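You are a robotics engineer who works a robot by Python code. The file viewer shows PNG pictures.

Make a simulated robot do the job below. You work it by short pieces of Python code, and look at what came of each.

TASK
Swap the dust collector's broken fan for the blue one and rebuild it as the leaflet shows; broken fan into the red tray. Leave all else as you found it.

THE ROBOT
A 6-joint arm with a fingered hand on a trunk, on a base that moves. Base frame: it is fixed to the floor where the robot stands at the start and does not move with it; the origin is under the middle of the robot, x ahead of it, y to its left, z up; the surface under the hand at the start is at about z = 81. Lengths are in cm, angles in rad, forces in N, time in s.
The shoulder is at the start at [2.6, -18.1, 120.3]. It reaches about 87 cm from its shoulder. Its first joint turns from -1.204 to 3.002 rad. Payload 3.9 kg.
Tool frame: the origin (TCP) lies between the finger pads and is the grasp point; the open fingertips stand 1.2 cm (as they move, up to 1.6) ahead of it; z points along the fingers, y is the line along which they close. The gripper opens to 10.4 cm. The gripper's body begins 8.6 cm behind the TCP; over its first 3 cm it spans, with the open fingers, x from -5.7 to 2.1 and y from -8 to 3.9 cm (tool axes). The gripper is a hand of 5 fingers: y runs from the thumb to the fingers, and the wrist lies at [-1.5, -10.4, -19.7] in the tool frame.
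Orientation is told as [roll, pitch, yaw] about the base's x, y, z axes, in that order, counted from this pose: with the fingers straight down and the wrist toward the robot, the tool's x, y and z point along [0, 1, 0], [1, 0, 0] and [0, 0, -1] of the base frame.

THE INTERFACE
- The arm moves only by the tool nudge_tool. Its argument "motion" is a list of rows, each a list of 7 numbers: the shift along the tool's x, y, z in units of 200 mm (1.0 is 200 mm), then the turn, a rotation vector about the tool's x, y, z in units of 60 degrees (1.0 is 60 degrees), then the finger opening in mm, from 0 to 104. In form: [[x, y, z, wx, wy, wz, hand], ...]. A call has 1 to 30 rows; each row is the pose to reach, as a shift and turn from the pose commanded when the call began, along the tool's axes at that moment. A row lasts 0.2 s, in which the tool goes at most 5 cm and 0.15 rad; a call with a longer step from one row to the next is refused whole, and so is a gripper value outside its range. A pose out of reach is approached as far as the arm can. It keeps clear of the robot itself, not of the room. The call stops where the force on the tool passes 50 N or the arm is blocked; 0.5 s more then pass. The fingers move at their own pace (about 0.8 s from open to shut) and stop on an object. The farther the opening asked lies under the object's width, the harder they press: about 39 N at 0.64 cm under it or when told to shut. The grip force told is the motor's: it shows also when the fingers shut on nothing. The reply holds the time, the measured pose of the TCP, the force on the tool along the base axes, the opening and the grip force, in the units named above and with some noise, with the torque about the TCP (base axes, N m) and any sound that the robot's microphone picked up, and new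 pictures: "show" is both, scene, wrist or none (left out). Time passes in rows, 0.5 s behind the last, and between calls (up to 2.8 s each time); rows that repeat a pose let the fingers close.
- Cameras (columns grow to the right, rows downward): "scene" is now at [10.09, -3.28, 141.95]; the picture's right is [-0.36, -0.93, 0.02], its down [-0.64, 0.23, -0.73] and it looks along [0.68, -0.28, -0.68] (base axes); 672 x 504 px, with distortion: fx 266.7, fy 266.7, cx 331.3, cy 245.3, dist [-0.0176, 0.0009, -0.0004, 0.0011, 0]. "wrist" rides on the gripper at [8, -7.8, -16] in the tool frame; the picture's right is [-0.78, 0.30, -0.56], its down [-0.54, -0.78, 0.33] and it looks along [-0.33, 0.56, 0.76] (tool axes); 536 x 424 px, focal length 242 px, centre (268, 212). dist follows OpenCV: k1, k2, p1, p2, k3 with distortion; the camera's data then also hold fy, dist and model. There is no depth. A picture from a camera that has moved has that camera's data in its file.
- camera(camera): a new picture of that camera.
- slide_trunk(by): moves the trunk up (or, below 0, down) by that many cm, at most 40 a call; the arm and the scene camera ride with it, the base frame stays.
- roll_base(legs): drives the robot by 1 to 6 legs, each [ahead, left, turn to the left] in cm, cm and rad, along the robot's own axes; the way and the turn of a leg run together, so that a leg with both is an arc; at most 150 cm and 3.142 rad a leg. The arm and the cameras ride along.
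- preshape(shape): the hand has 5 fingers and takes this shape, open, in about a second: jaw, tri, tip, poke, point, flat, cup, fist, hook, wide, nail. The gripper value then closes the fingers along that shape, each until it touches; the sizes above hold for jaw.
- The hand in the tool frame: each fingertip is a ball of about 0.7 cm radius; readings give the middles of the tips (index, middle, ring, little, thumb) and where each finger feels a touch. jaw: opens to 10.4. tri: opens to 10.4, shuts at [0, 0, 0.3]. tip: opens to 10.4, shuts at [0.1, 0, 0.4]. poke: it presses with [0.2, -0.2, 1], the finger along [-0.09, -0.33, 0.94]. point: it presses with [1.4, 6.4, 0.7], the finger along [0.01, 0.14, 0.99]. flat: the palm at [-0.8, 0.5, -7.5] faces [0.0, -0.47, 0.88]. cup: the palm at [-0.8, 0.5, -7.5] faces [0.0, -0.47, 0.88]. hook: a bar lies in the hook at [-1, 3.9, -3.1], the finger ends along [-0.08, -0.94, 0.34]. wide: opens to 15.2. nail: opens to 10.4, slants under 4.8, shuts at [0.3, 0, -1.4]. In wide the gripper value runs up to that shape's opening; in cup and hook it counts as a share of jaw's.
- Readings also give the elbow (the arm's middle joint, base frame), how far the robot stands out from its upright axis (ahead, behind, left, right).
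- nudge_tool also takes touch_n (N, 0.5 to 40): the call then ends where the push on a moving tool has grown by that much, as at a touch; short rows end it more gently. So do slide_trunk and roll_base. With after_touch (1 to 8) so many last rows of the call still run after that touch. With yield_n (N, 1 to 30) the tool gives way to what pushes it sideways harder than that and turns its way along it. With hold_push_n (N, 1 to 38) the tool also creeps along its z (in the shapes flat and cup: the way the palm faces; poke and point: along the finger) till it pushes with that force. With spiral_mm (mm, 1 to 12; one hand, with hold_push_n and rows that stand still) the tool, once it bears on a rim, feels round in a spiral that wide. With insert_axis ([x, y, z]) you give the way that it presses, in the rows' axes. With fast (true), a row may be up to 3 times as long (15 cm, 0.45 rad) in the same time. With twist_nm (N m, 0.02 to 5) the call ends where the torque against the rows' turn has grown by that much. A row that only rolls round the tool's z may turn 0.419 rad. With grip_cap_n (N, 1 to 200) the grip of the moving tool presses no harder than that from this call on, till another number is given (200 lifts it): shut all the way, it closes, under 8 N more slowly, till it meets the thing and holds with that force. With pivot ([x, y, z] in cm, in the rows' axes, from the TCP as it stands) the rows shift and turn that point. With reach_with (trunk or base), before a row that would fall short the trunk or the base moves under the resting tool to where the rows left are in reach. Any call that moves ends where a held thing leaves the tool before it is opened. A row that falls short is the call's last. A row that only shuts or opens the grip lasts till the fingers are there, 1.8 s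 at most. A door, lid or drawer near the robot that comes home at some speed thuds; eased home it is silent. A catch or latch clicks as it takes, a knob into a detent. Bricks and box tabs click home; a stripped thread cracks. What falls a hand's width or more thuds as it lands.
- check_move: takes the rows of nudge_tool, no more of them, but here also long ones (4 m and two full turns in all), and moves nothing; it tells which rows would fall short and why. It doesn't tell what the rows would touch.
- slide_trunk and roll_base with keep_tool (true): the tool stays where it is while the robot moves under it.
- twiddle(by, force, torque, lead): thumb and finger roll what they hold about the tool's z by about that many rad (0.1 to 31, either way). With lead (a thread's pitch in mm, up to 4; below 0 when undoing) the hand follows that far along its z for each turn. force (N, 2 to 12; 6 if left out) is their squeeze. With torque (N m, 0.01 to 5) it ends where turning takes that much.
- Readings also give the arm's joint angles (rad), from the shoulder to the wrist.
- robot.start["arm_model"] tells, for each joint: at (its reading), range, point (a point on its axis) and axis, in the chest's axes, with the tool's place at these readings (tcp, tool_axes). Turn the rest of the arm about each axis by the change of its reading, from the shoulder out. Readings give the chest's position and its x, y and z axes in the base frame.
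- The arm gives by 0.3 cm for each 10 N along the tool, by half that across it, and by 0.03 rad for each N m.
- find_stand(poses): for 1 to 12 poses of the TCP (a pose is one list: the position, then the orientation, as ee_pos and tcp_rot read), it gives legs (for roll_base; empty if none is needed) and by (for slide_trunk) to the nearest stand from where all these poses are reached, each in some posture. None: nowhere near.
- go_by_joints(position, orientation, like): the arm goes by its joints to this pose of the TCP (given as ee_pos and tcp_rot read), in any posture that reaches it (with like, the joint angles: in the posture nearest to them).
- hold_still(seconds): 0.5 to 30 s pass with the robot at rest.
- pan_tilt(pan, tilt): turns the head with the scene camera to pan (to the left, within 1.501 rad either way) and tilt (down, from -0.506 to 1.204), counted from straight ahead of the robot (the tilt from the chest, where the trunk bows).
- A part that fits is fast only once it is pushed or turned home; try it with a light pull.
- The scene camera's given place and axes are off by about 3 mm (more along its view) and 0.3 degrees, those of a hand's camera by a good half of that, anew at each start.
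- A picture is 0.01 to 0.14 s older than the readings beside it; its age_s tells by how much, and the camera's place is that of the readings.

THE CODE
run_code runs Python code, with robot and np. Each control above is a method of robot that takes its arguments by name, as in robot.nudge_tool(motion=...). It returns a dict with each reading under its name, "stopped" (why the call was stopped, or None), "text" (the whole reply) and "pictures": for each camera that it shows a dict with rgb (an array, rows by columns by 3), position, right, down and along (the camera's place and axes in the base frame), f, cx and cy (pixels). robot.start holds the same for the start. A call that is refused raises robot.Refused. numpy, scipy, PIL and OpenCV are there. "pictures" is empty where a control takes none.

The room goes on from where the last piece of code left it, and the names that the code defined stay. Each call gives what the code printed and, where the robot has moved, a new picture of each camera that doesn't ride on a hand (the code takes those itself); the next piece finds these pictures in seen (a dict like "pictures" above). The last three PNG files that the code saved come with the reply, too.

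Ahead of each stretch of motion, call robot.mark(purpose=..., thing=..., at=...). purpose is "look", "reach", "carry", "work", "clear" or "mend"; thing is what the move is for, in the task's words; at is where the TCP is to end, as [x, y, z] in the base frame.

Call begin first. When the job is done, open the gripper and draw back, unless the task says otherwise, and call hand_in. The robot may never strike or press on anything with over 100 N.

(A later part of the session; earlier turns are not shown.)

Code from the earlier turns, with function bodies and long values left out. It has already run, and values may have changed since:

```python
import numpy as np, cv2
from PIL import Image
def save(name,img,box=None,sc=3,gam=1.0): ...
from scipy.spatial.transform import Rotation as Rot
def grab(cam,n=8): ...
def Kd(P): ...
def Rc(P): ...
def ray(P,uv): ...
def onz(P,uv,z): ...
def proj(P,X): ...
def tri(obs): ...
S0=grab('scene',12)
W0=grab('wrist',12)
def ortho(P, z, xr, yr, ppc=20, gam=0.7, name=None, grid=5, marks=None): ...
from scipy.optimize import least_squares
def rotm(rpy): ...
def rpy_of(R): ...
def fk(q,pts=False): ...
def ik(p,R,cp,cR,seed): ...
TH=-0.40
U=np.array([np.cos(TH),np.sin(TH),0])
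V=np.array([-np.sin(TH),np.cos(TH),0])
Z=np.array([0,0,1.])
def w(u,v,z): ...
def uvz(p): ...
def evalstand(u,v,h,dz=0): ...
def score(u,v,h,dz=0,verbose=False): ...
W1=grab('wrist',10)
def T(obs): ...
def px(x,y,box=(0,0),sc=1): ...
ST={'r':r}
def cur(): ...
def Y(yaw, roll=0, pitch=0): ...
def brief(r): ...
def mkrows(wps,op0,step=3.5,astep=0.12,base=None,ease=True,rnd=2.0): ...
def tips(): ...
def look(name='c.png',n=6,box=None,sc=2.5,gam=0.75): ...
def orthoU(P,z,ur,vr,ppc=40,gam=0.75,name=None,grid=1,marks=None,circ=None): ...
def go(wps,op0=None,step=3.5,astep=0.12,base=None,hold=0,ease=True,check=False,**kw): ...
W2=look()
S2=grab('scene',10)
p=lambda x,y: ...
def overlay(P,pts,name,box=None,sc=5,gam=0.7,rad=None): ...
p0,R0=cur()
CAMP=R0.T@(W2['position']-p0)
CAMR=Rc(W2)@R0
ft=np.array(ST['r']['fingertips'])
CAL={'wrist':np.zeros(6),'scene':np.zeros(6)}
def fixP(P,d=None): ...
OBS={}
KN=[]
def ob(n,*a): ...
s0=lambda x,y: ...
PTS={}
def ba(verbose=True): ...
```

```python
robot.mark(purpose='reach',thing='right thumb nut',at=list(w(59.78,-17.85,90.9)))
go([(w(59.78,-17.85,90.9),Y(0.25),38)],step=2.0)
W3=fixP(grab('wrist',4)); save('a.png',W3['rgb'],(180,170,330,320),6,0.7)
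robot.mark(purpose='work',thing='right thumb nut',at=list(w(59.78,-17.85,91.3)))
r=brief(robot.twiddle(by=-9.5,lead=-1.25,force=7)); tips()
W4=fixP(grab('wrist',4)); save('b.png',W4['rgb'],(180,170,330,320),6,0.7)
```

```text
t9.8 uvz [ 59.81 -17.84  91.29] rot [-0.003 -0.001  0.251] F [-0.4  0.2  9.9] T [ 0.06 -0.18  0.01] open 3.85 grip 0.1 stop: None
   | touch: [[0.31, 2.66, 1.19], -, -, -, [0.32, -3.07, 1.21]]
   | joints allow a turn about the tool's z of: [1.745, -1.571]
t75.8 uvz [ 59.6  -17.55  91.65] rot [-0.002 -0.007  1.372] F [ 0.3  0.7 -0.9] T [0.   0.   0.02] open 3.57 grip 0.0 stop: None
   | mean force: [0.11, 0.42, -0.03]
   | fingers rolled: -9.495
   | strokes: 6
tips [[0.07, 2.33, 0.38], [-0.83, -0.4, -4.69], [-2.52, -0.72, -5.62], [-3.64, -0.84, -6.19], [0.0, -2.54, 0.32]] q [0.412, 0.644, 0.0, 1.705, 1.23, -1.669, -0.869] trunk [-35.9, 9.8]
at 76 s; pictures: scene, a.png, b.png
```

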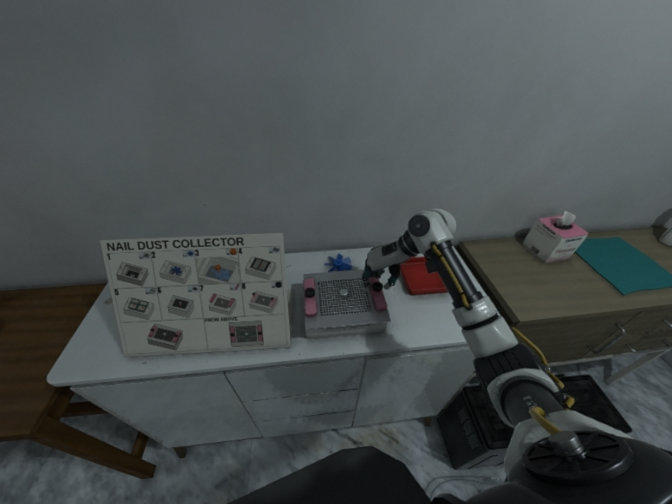

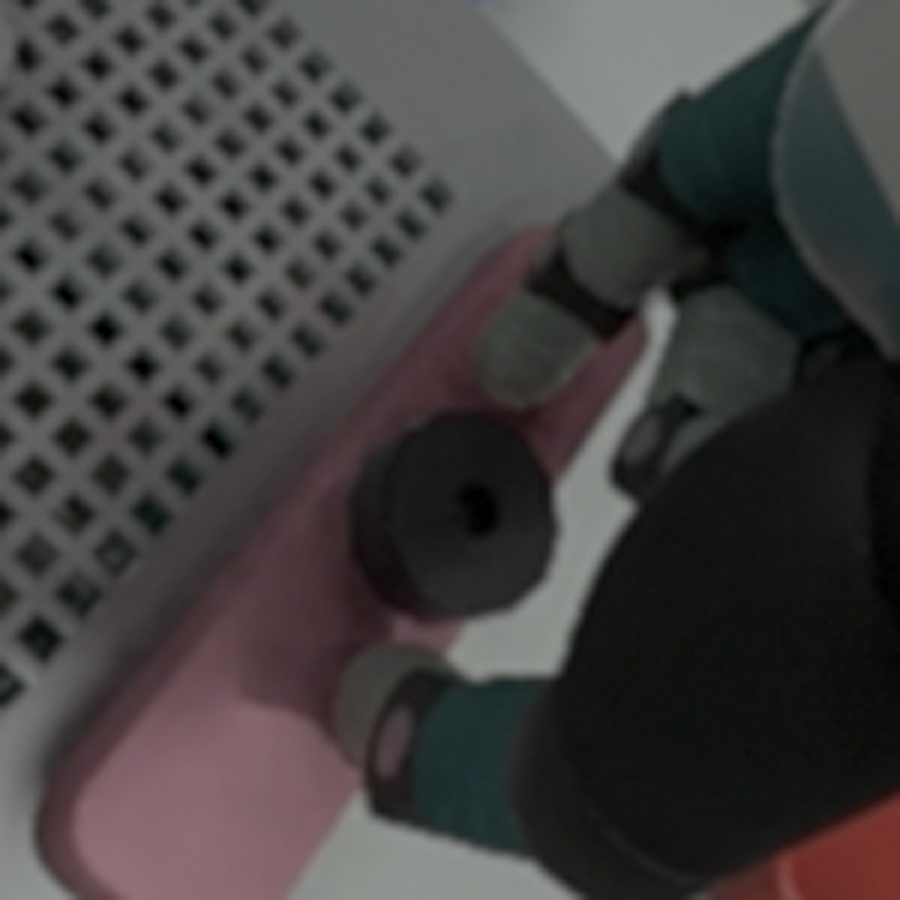

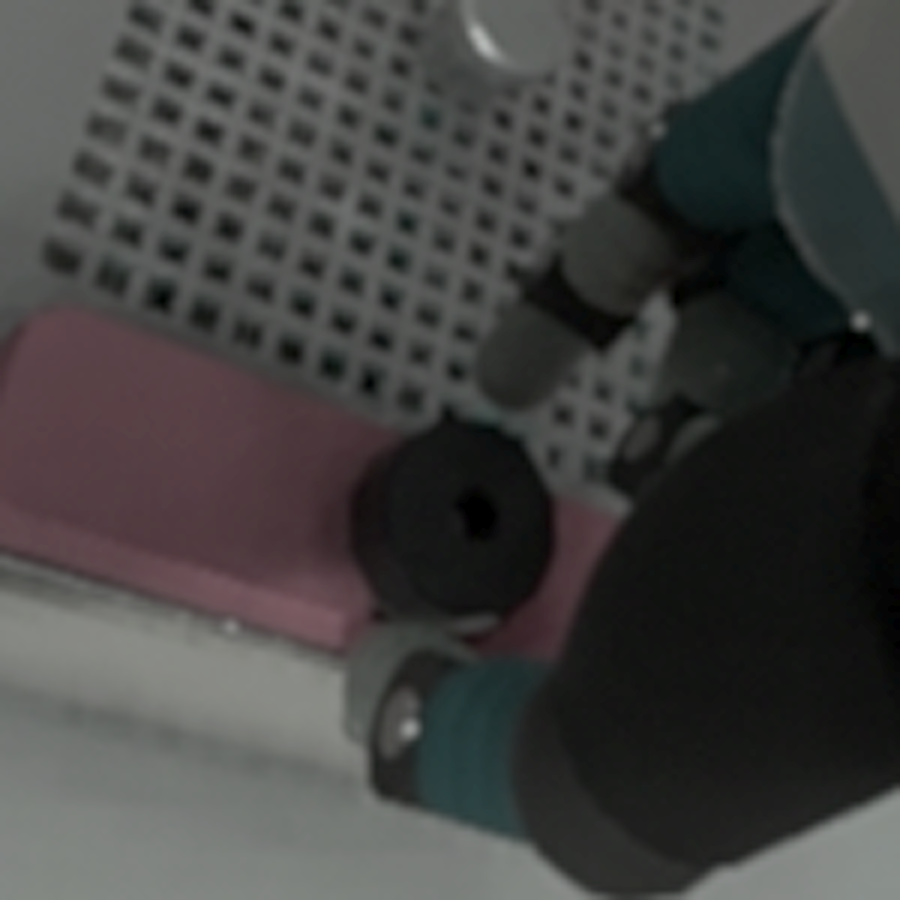

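```python
W4=fixP(grab('wrist',8))
save('a.png',W4['rgb'],None,2.5,0.7)
a=orthoU(W3,89.9,(50,70),(-22,-4),40); b=orthoU(W4,89.9,(50,70),(-22,-4),40)
Image.fromarray(np.hstack([a,b])).save('b.png')
a=orthoU(W3,88.1,(48,71),(-22,4),28); b=orthoU(W4,88.1,(48,71),(-22,4),28)
Image.fromarray(np.hstack([a,b])).save('c.png')
```

```text
at 76 s; pictures: a.png, b.png, c.png
```

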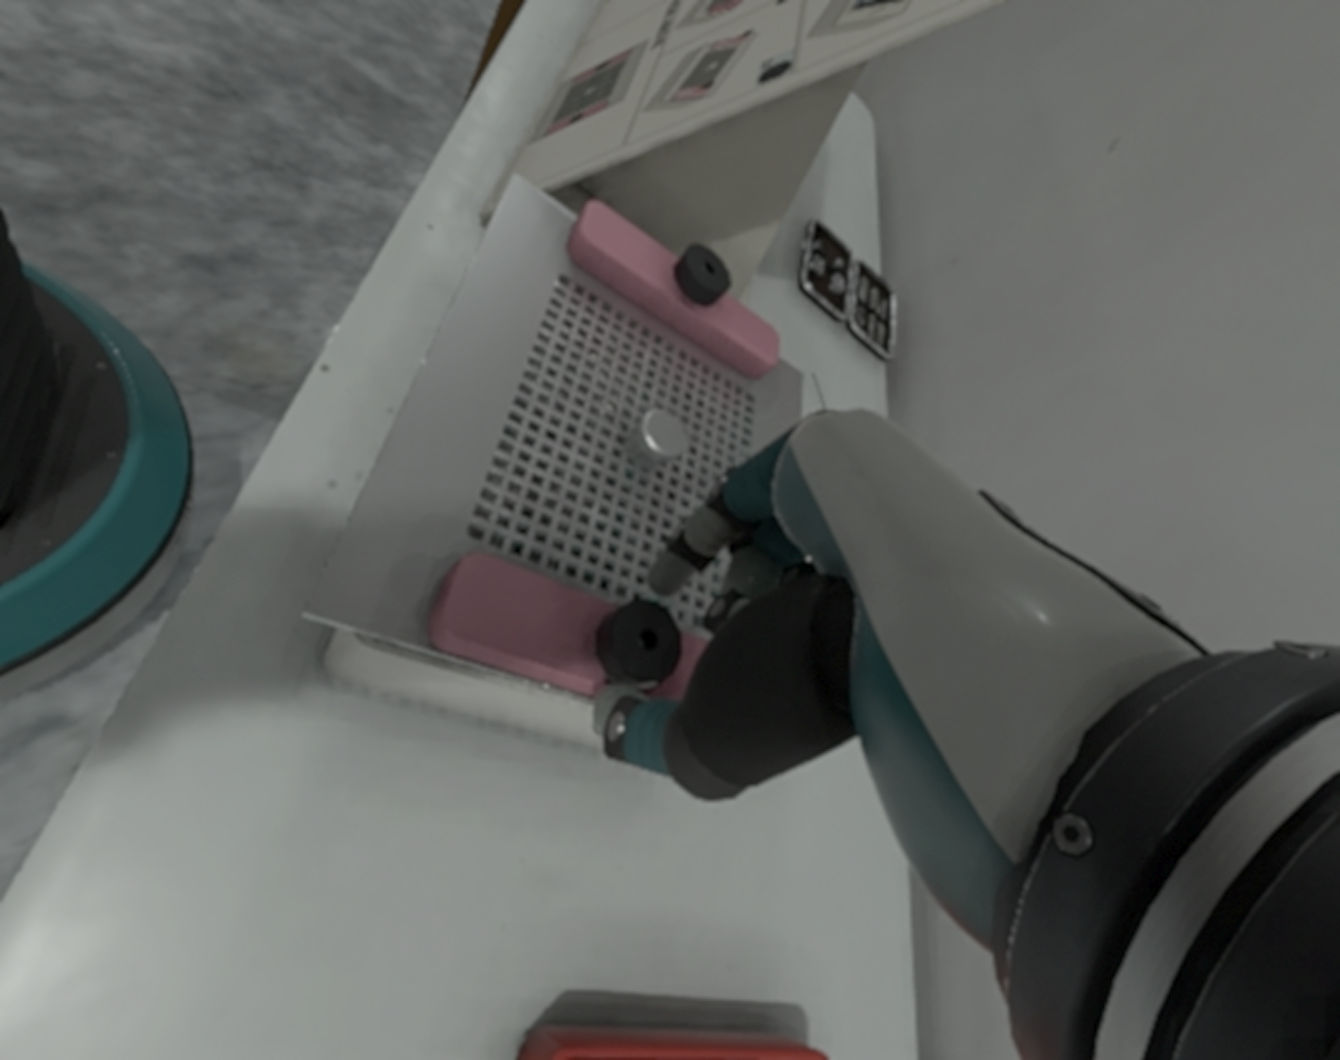

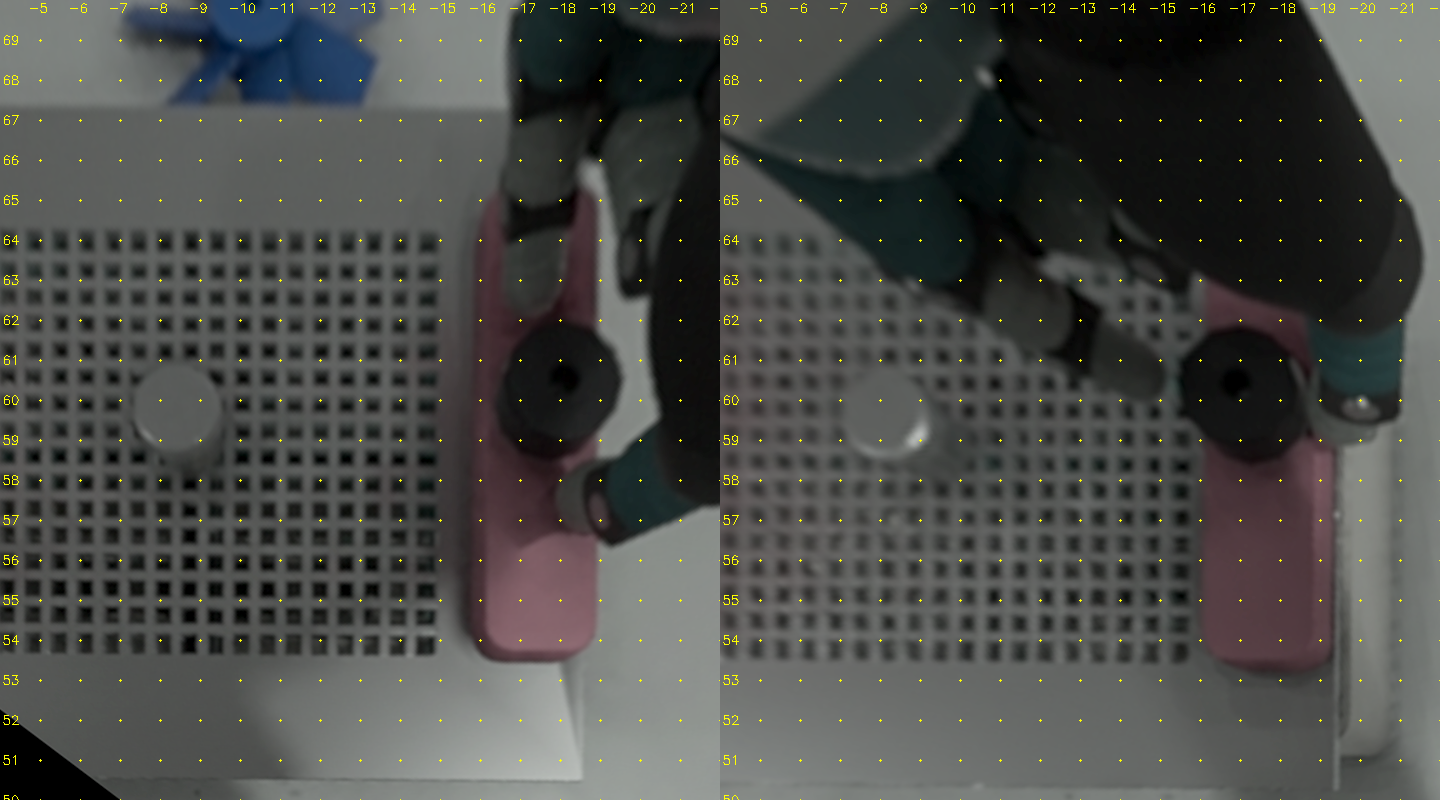

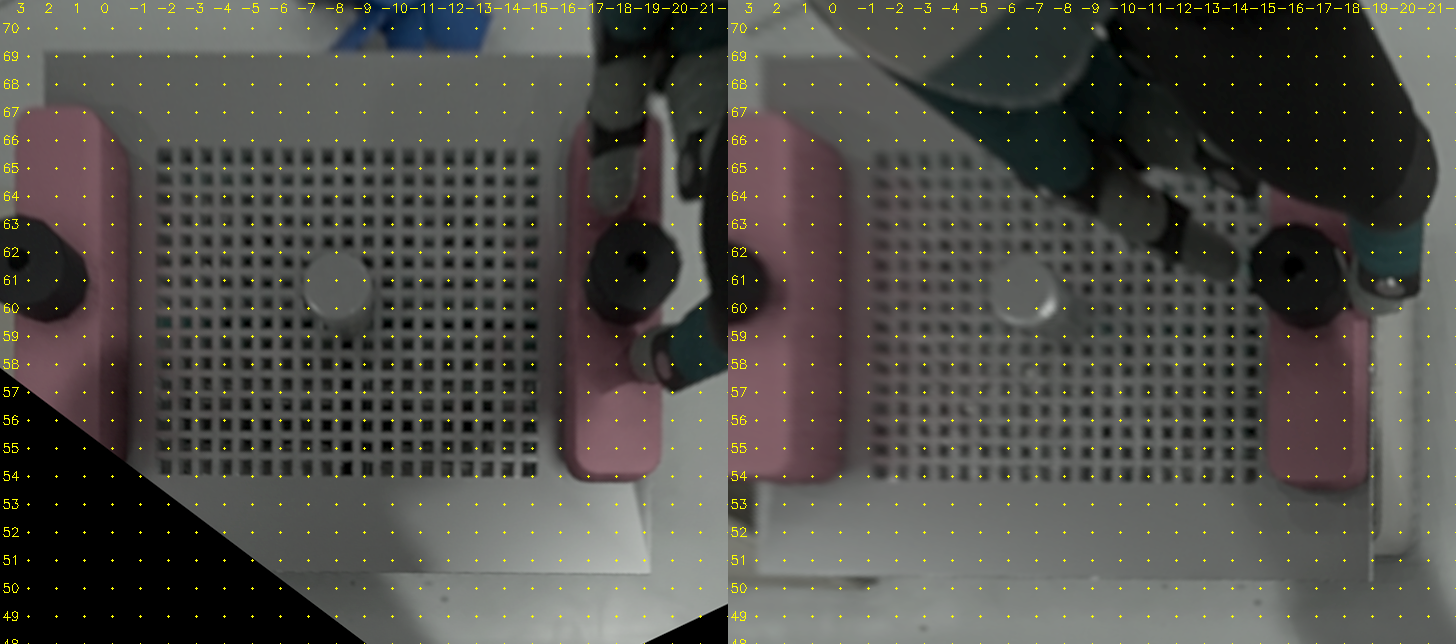

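```python
def spot(P,uv,r=3,dark=True):
    g=P['rgb'].astype(float).mean(2); c=np.array(uv,float)
    for it in range(4):
        x0,y0=int(round(c[0])),int(round(c[1])); pa=g[y0-r:y0+r+1,x0-r:x0+r+1]
        edge=np.r_[pa[0],pa[-1],pa[:,0],pa[:,-1]]; d=(np.median(edge)-pa)*(1 if dark else -1)
        d=np.clip(d-0.35*d.max(),0,None); yy,xx=np.mgrid[-r:r+1,-r:r+1]
        c=np.array([x0+(d*xx).sum()/d.sum(),y0+(d*yy).sum()/d.sum()])
    return tuple(c)
sp=lambda P,x,y,r=3,sc=2.5:(P,spot(P,px(x,y,sc=sc),r))
W3r,W4r=W3['raw'],W4['raw']
ob('spA',sp(W2,16,768,4),sp(W4r,325,368)); ob('spB',sp(W2,201,802),sp(W4r,331,484))
ob('spC',sp(W4r,430,226),sp(W1,159,978),sp(W0,249,754,sc=2))
ob('wall',sp(W4r,1113,145,4),sp(W1,412,167,5),sp(W0,506,168,5,sc=2))
ob('Rnut',(W3r,px(469,508,(180,170),6)))
ba()
W3=fixP(W3r); W4=fixP(W4r)
for n,xy in dict(knob=(665,432),Lnut=(708,266),lidBL=(802,374)).items():
    print(n,uvz(onz(W4,p(*xy),PTS[n][2]))-uvz(PTS[n]))
a=orthoU(fixP(W2),88.1,(48,71),(-22,4),28); b=orthoU(W4,88.1,(48,71),(-22,4),28)
Image.fromarray(np.hstack([a,b])).save('c.png')
```

```text
wrist [ 0.24   0.223 -0.056  0.001 -0.004  0.002] in tool [-0.286 -0.134 -0.103] scene [ 0.152 -0.008  0.239  0.001 -0.001 -0.   ]
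Lnut [59.82  0.51 91.22] [[-0.5, 0.2], [0.8, -0.4], [0.3, -0.1]]
Rnut [ 59.61 -17.77  91.25] [[-1.3, -0.8], [-0.2, -0.3], [-0.4, -0.1], [1.2, 1.1]]
knob [59.67 -8.68 90.11] [[-0.1, -0.1], [0.7, -0.0], [-0.6, 0.1], [0.2, -0.1]]
blue [78.44 -9.91 82.43] [[-0.1, -0.2], [0.4, 0.1], [-0.1, 0.5]]
lidBL [69.01  1.9  88.17] [[0.4, -0.1], [-1.1, 0.0], [0.4, -0.1]]
lidBR [ 68.77 -19.44  88.28] [[0.9, 0.7], [-0.5, -0.5], [-0.3, -0.0]]
sc1 [77.2  12.77 80.6 ] [[-0.3, 0.1], [0.5, -0.1]]
sc2 [80.34  6.27 80.84] [[-0.0, 0.0], [0.1, -0.0]]
spA [47.09 -7.03 81.63] [[-0.2, 0.3], [0.5, 0.2]]
spB [ 49.32 -12.03  81.59] [[-0.1, 0.2], [0.3, 0.1]]
spC [48.11  4.41 81.13] [[0.7, 0.2], [0.4, 0.0], [-1.0, 0.4]]
wall [ 89.22  31.25 101.46] [[0.4, 0.1], [0.2, 0.2], [-0.7, -0.1]]
[[-0.1, -0.9], [-0.5, -1.7]]
knob [-0.062  0.301  0.   ]
Lnut [-0.081  0.531  0.   ]
lidBL [-0.034  0.552  0.   ]
at 76 s; pictures: c.png
```

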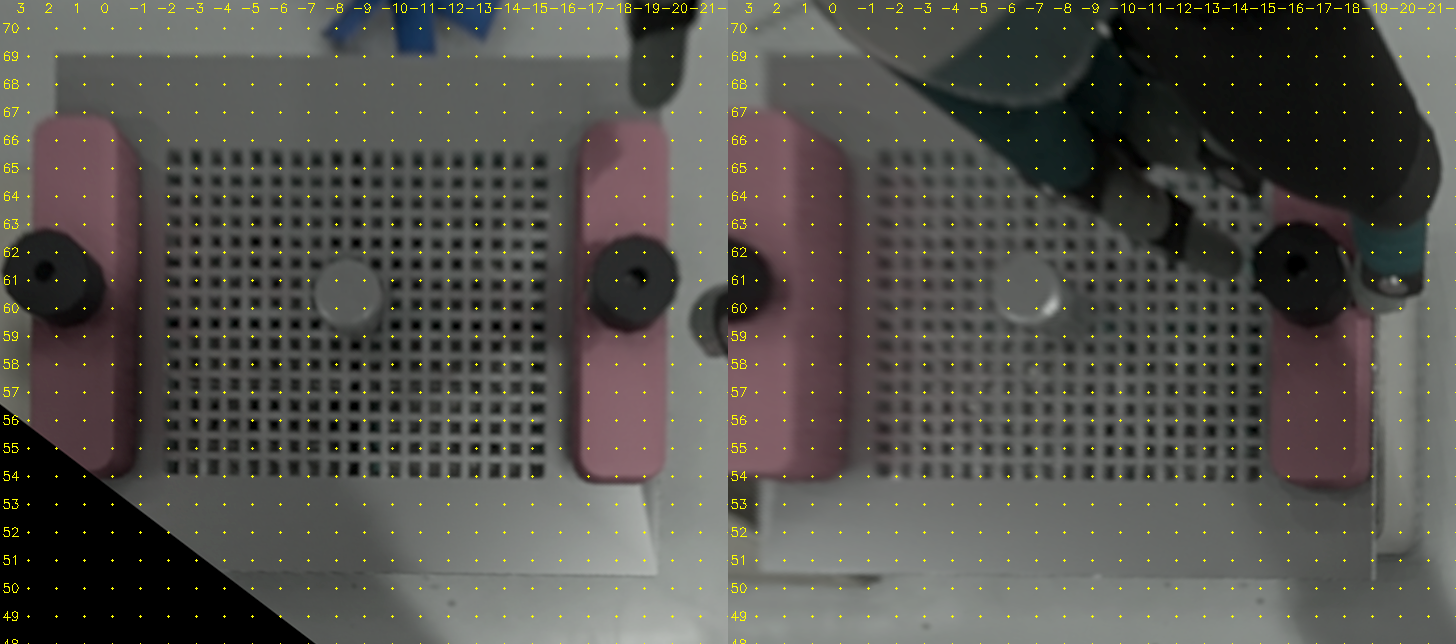

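```python
import datetime; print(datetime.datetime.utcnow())
robot.mark(purpose='work',thing='right thumb nut',at=list(w(59.6,-17.55,92.3)))
r=brief(robot.twiddle(by=-19,lead=-1.5,force=7)); tips()
W5=fixP(grab('wrist',6)); save('b.png',W5['rgb'],(180,170,330,320),6,0.7)
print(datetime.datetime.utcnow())
```

```text
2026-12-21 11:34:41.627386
t140.8 uvz [ 59.74 -17.68  92.02] rot [0.009 0.002 1.357] F [-0.5 -0.7  0.6] T [0.01 0.01 0.01] open 3.46 grip 0.0 stop: None
   | mean force: [-0.2, 0.49, -0.24]
   | fingers rolled: -8.378
   | strokes: 6
tips [[0.07, 2.33, 0.38], [-0.85, -0.45, -4.69], [-2.48, -0.68, -5.48], [-3.58, -0.89, -6.16], [0.0, -2.54, 0.32]] q [0.424, 0.641, 0.0, 1.7, 1.22, -1.684, -0.846] trunk [-35.9, 9.8]
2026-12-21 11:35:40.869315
at 141 s; pictures: scene, b.png
```

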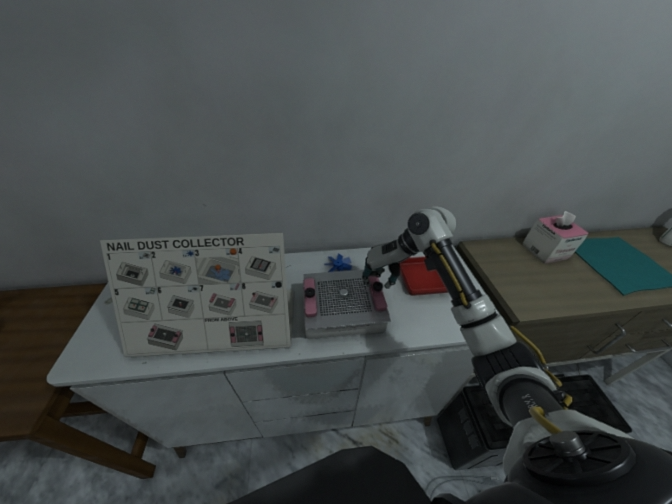

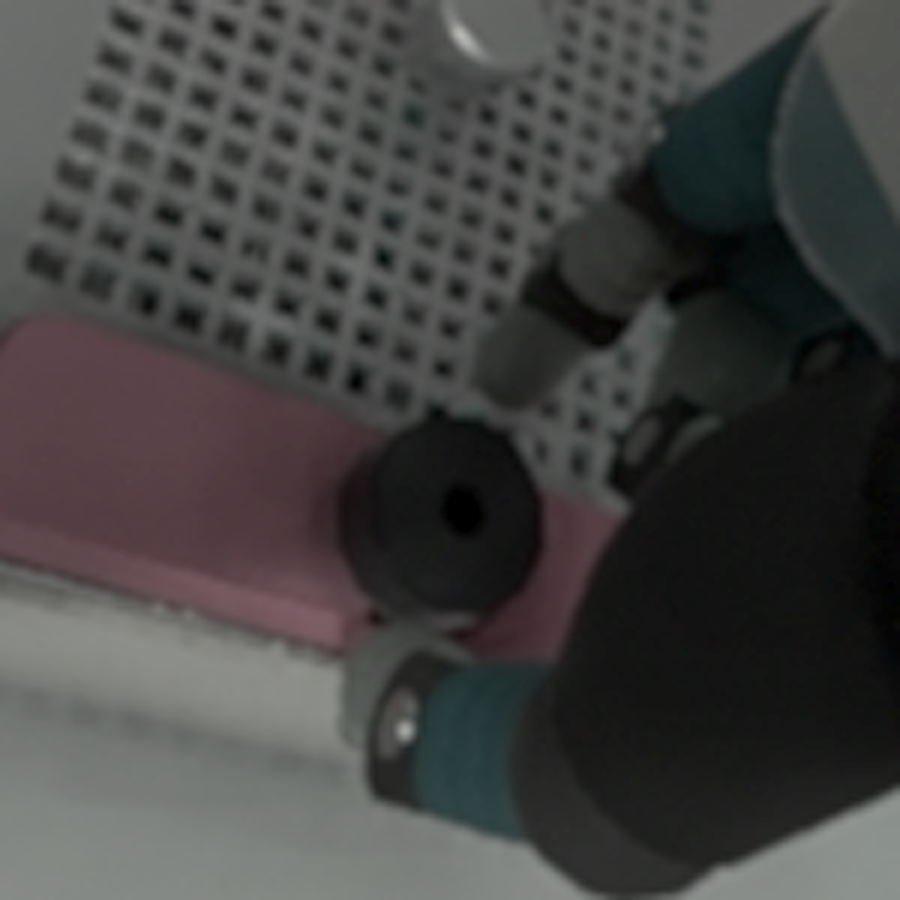

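```python
def circ3(c,r,n=48,R=None):
    t=np.linspace(0,2*np.pi,n,endpoint=False); e1,e2=(U,V) if R is None else (R[:,0],R[:,1])
    return np.array(c)+r*(np.cos(t)[:,None]*e1+np.sin(t)[:,None]*e2)
def draw(P,curves,box,sc=8,gam=0.55,name=None):
    a=cv2.resize(P['rgb'][box[1]:box[3],box[0]:box[2]],None,fx=sc,fy=sc,interpolation=cv2.INTER_CUBIC)
    a=(255*(a/255.)**gam).astype(np.uint8).copy()
    for C in curves:
        uv=(proj(P,C)-box[:2]+0.5)*sc-0.5
        if len(uv)==1: cv2.drawMarker(a,tuple(int(round(x)) for x in uv[0]),(0,255,0),0,9,1)
        else: cv2.polylines(a,[np.round(uv*8).astype(np.int32)],True,(0,255,0),1,cv2.LINE_AA,3)
    if name: Image.fromarray(a).save(name)
    return a
ims=[]
for P,zt in((W3,91.45),(W4,91.7),(W5,91.9)):
    c=w(59.6,-17.55,zt)
    ims.append(draw(P,[circ3(c,1.33),circ3(c,0.3),circ3(c-1.45*Z,1.33)],(228,228,286,286),8,0.45))
Image.fromarray(np.hstack(ims)).save('a.png')
ims=[orthoU(P,90.05,(52,64),(-22,-13),50,0.5) for P in (W3,W4,W5)]
Image.fromarray(np.hstack(ims)).save('b.png')
```

```text
at 141 s; pictures: a.png, b.png
```

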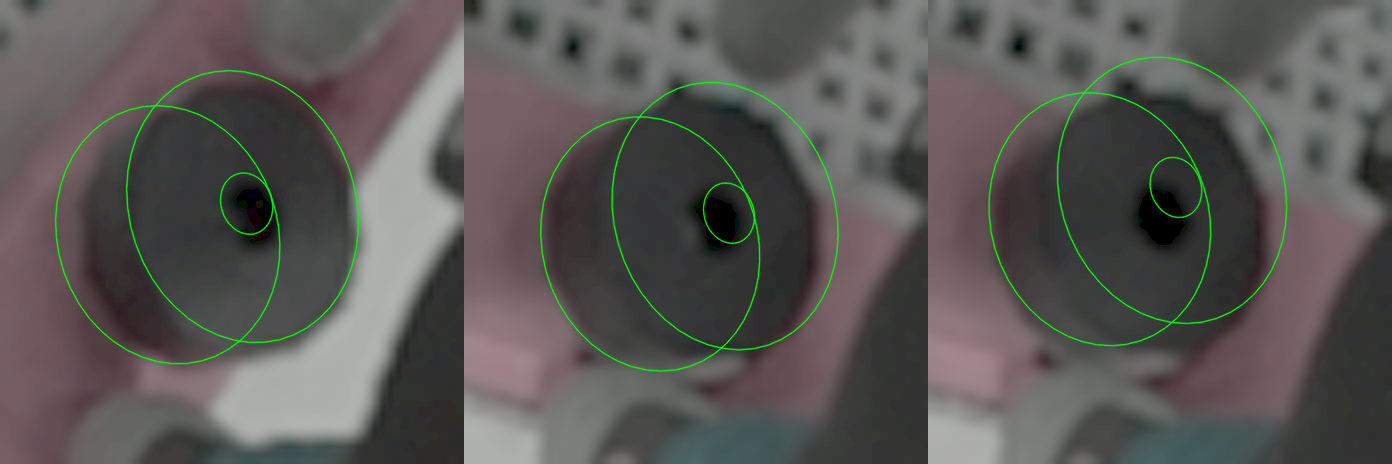

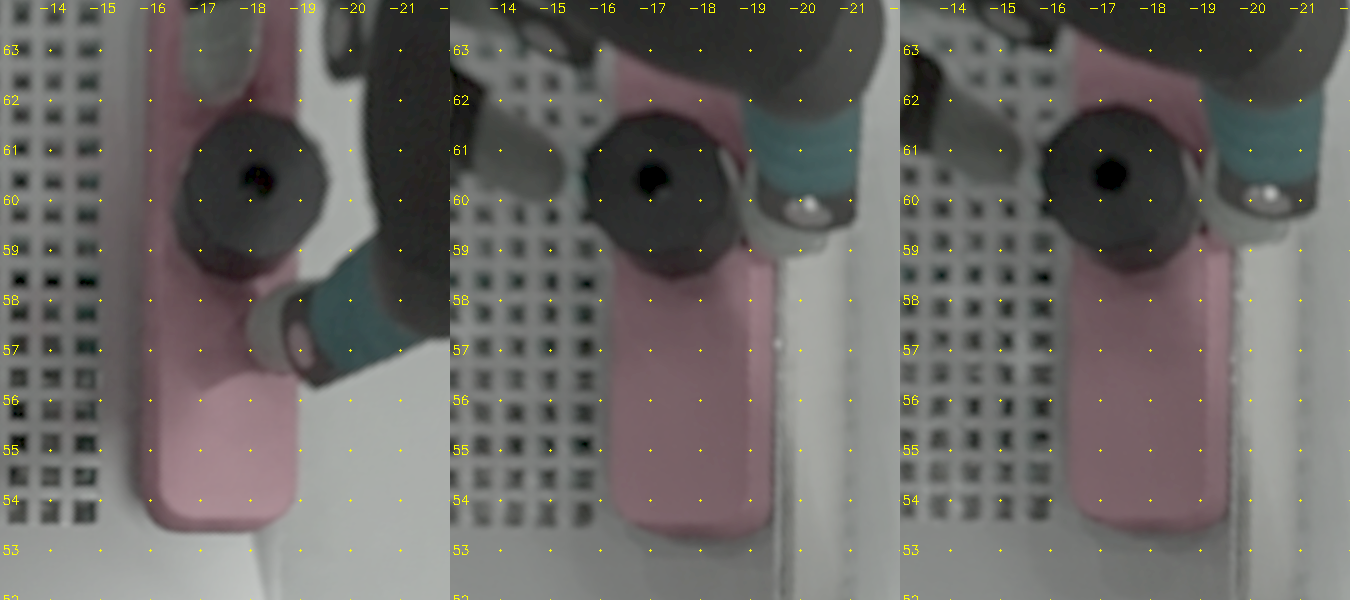

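```python
robot.mark(purpose='work',thing='right thumb nut',at=list(w(59.62,-17.62,92.3)))
ST['op']=35
go([(w(59.62,-17.62,91.45),Y(1.36),35)],step=1.0)
def grip(op,**kw):
    r=robot.nudge_tool(motion=[[0,0,0,0,0,0,op]]*kw.pop('n',2),**kw); ST['op']=op; return brief(r)
grip(0,grip_cap_n=10); tips()
W6=fixP(grab('wrist',4))
def rel(du=0,dv=0,dz=0,n=1,op=None,hold=0,**kw):
    p0,R0=cur(); d=R0.T@w(du,dv,dz)/20; o=ST['op'] if op is None else op
    rows=[[float(x) for x in d*(i+1)/n]+[0,0,0,float(ST['op']+(o-ST['op'])*(i+1)/n)] for i in range(n)]; rows+=[rows[-1]]*hold
    r=robot.nudge_tool(motion=rows,**kw); ST['op']=o; return brief(r)
rel(dz=0.8,n=5,touch_n=3)
W7=fixP(grab('wrist',4))
Image.fromarray(np.hstack([draw(P,[],(210,200,310,310),7,0.55) for P in (W6,W7)])).save('a.png')
```

```text
t141.5 uvz [ 59.54 -17.65  91.35] rot [-0.001  0.     1.363] F [-0.4  0.2  0. ] T [ 0.01  0.   -0.04] open 3.46 grip 0.1 stop: None
   | joints allow a turn about the tool's z of: [2.793, -0.524]
t143.1 uvz [ 59.58 -17.63  91.34] rot [-0.001  0.     1.363] F [ 0.9 -0.1 -0.3] T [ 0.04  0.01 -0.04] open 2.41 grip 10.0 stop: None
   | mean force: [0.4, 0.03, -0.01]
   | touch: [[0.16, 1.27, 0.39], -, -, -, [0.01, -1.39, 0.32]]
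   | joints allow a turn about the tool's z of: [2.793, -0.524]
tips [[-0.07, 1.67, 0.38], [-0.84, -0.33, -5.41], [-2.56, -0.67, -6.2], [-3.61, -0.79, -6.87], [0.11, -1.98, 0.19]] q [0.407, 0.639, 0.0, 1.707, 1.215, -1.665, -0.86] trunk [-35.9, 9.8]
t144.2 uvz [ 59.53 -17.63  91.37] rot [-0.003  0.     1.363] F [-0.3 -1.1 -0.4] T [ 0.03 -0.02 -0.02] open 2.35 grip 10.2 stop: stopped in row 3: the force on the tool changed by as much as was asked; the commanded pose now lies on the row's line, as far along as the tool got
   | touch: [[0.11, 1.24, 0.39], -, -, -, [0.02, -1.49, 0.32]]
   | joints allow a turn about the tool's z of: [2.793, -0.524]
   | stopped in row 3: the force on the tool changed by as much as was asked; the commanded pose now lies on the row's line, as far along as the tool got
at 144 s; pictures: scene, a.png
```

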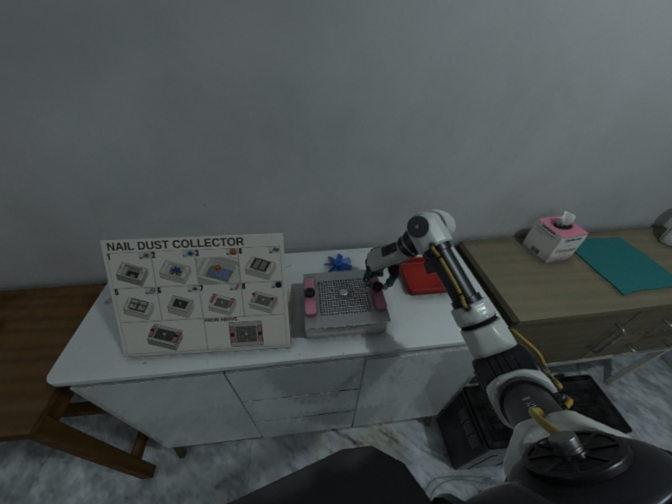

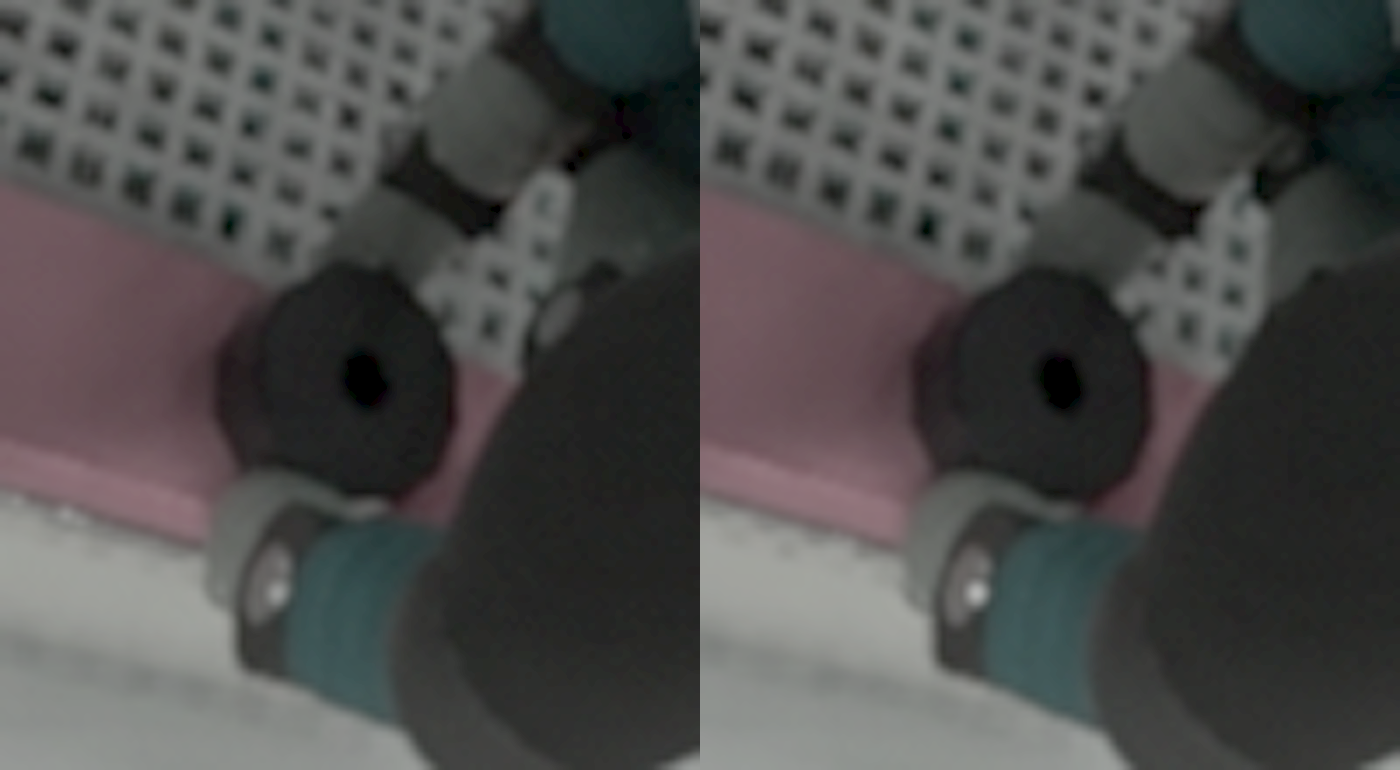

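```python
def yaw_now(): return ST['r']['tcp_rot'][2]-TH
def prow(base,pos,R,op):
    p0,R0=base
    return [float(x) for x in list(R0.T@(np.array(pos)-p0)/20)+list(Rot.from_matrix(R0.T@R).as_rotvec()/(np.pi/3))+[op]]
def ramp(a,b,s):
    n=int(np.ceil(abs(b-a)/s))+1; k=np.ones(n)
    if n>=3: k[0]=k[-1]=0.5
    return a+(b-a)*np.cumsum(k)/k.sum()
def stroke(c,ya,yb,opn,dz=0,cap=10,sback=0.33,sfw=0.24,back=True,**kw):
    # open, swing to ya, shut, turn to yb while following the thread by dz
    base=cur(); y0=yaw_now(); rows=[]
    if back:
        rows.append(prow(base,base[0],base[1],opn))
        ys=ramp(y0,ya,sback)
        for i,y in enumerate(ys): rows.append(prow(base,base[0]+(c-base[0])*min(1,(i+1)/3),Y(y),opn))
        rows.append(rows[-1]); rows.append(prow(base,c,Y(ya),0))
    else: ya=y0
    for y in ramp(ya,yb,sfw): rows.append(prow(base,c+Z*dz*(y-ya)/(yb-ya),Y(y),0))
    ch=robot.check_move(motion=rows)['text'].split('\n')[0]
    if 'fall short' in ch: raise RuntimeError(ch)
    r=robot.nudge_tool(motion=rows,grip_cap_n=cap,**kw); ST['op']=0
    return brief(r)
robot.mark(purpose='work',thing='right thumb nut',at=list(w(59.6,-17.65,91.6)))
c=w(59.6,-17.65,91.45)
stroke(c,-1.0,1.6,36,dz=0.05)
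W8=fixP(grab('wrist',4)); draw(W8,[],(210,200,310,310),7,0.55,'a.png');
```

```text
t150.8 uvz [ 59.42 -17.6   91.53] rot [-0.002 -0.005  1.604] F [-1.5  1.1 -0.7] T [ 0.    0.   -0.03] open 2.26 grip 8.9 stop: None
   | touch: [[-0.07, 1.31, 0.41], -, -, -, [0.16, -1.38, 0.34]]
   | joints allow a turn about the tool's z of: [2.967, -0.175]
at 151 s; pictures: scene, a.png
```

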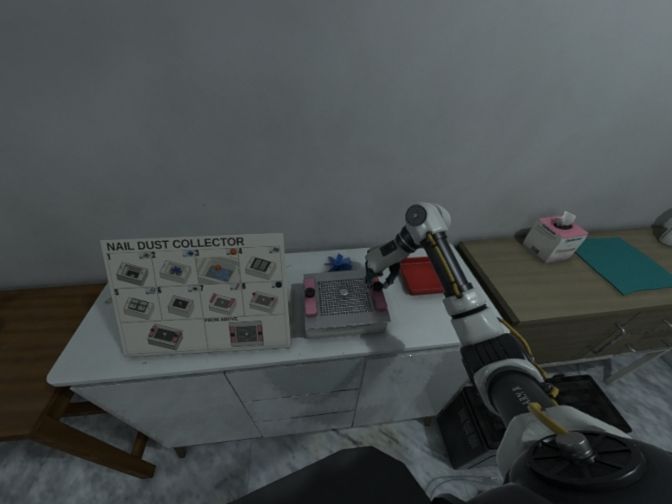

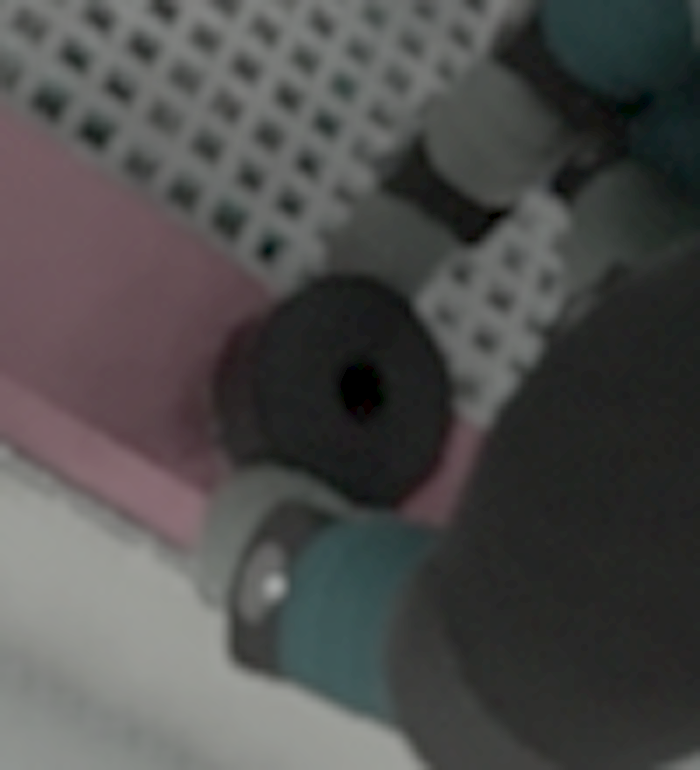

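```python
def pulltest(d=0.7,tn=2.5):
    z0=ST['r']['ee_pos'][2]
    r=rel(dz=d,n=4,touch_n=tn)
    return r['stopped'] is None
def undo(c,ya,yb,opn,nmax,lead=0.1,first_pull=True,**kw):
    c=np.array(c); tot=0
    if first_pull and pulltest(): return True,c,tot
    for i in range(nmax):
        dz=lead*(yb-ya)/(2*np.pi)
        r=stroke(c,ya,yb,opn,dz=dz,**kw); c=c+Z*dz; tot+=yb-ya
        if r['stopped'] or r['opening']<1.0: return None,c,tot
        if pulltest(): return True,c,tot
    return False,c,tot
res=undo(w(59.62,-17.65,91.5),-1.0,1.6,36,5); print(res[0],uvz(res[1]),res[2])
W8=fixP(grab('wrist',4)); draw(W8,[],(210,200,310,310),7,0.55,'a.png');
```

```text
t151.9 uvz [ 59.44 -17.69  91.62] rot [-0.001 -0.004  1.6  ] F [-2.   2.7 -1.3] T [-0.02  0.   -0.03] open 2.06 grip 7.7 stop: stopped in row 3: the force on the tool changed by as much as was asked; the commanded pose now lies on the row's line, as far along as the tool got
   | touch: [[0.01, 1.33, 0.43], -, -, -, [0.05, -1.41, 0.32]]
   | joints allow a turn about the tool's z of: [2.967, -0.175]
   | stopped in row 3: the force on the tool changed by as much as was asked; the commanded pose now lies on the row's line, as far along as the tool got
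t158.9 uvz [ 59.33 -17.63  91.6 ] rot [0.    0.002 1.602] F [-8.  -1.6 -0.1] T [-0.01  0.01 -0.03] open 2.09 grip 10.6 stop: None
   | touch: [[-0.07, 1.32, 0.36], -, -, -, [0.07, -1.38, 0.38]]
   | joints allow a turn about the tool's z of: [2.967, -0.175]
t159.9 uvz [ 59.34 -17.66  91.62] rot [0.    0.004 1.602] F [-5.2 -2.   0. ] T [ 0.02  0.02 -0.01] open 2.06 grip 9.7 stop: stopped in row 2: the force on the tool changed by as much as was asked; the commanded pose now lies on the row's line, as far along as the tool got
   | touch: [[-0.1, 1.3, 0.39], -, -, -, [-0.04, -1.34, 0.31]]
   | joints allow a turn about the tool's z of: [2.967, -0.175]
   | stopped in row 2: the force on the tool changed by as much as was asked; the commanded pose now lies on the row's line, as far along as the tool got
t167.2 uvz [ 59.77 -17.63  91.62] rot [ 0.007 -0.004  1.6  ] F [-6.2 -3.3 -0.7] T [-0.01  0.04 -0.03] open 2.05 grip 9.8 stop: None
   | touch: [[-0.06, 1.15, 0.41], -, -, -, [0.04, -1.4, 0.25]]
   | joints allow a turn about the tool's z of: [2.967, -0.175]
t168.6 uvz [ 60.1  -17.45  92.14] rot [ 0.006 -0.004  1.6  ] F [-0.4 -0.4 -0.4] T [0.01 0.01 0.01] open 2.2 grip 10.3 stop: None
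   | touch: [[-0.12, 1.35, 0.34], -, -, -, [-0.24, -1.2, 0.28]]
   | joints allow a turn about the tool's z of: [2.967, -0.175]
True [ 59.62  -17.65   91.583] 5.2
at 169 s; pictures: scene, a.png
```

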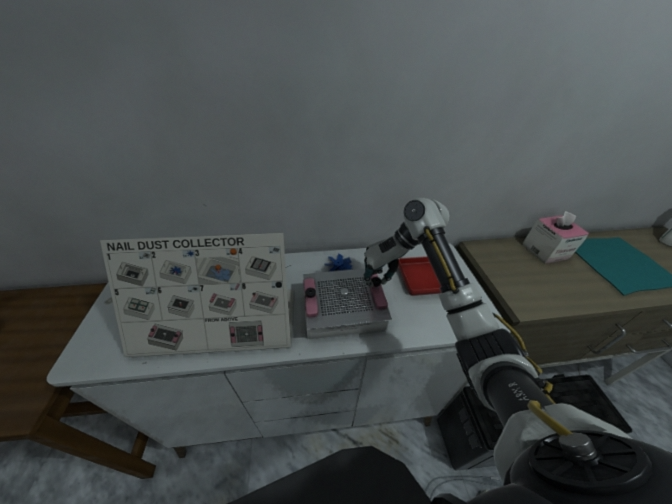

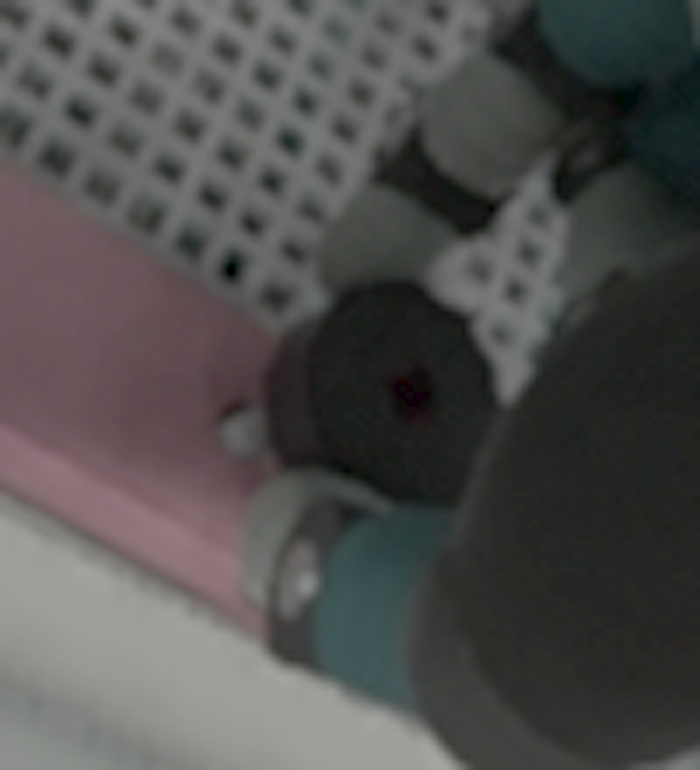

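```python
ps=[robot.camera(camera='wrist')['pictures']['wrist'] for i in range(5)]
print(np.array([np.r_[q['position'],q['along']] for q in ps]))
def go(wps,op0=None,step=3.5,astep=0.12,base=None,hold=0,ease=True,check=False,**kw):
    if op0 is None: op0=ST.get('op',104)
    rows=mkrows(wps,op0,step,astep,base,ease); rows+= [rows[-1]]*hold
    c=robot.check_move(motion=rows)['text']
    if check: print(len(rows),c.split('\n')[0]); return
    if 'fall short' in c.split('\n')[0]: raise RuntimeError(c)
    r=robot.nudge_tool(motion=rows,**kw); ST['op']=rows[-1][6]; ST['tgt']=(np.array(wps[-1][0],float),wps[-1][1])
    return brief(r)
robot.mark(purpose='carry',thing='right thumb nut',at=list(w(68,-24.3,82.2)))
go([(w(60.5,-18,94),Y(1.5),0),(w(65,-24.3,93),Y(0.8),0),(w(68,-24.3,87),Y(0.25),0),(w(68,-24.3,83.3),Y(0.2),0)],step=3)
W9=look('a.png')
```

```text
[[ 38.31  -43.89  108.09    0.51    0.4    -0.762]
 [ 38.31  -43.89  108.09    0.51    0.4    -0.762]
 [ 38.31  -43.89  108.09    0.51    0.4    -0.762]
 [ 38.31  -43.89  108.09    0.51    0.4    -0.762]
 [ 38.31  -43.89  108.09    0.51    0.4    -0.762]]
t172.6 uvz [ 68.13 -24.36  83.42] rot [-0.004 -0.004  0.198] F [0.2 0.1 0.2] T [-0.02  0.01 -0.01] open 2.18 grip 10.4 stop: None
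   | touch: [[-0.19, 1.36, 0.46], -, -, -, [0.01, -1.26, 0.29]]
   | joints allow a turn about the tool's z of: [2.094, -1.222]
at 173 s; pictures: scene, a.png
```

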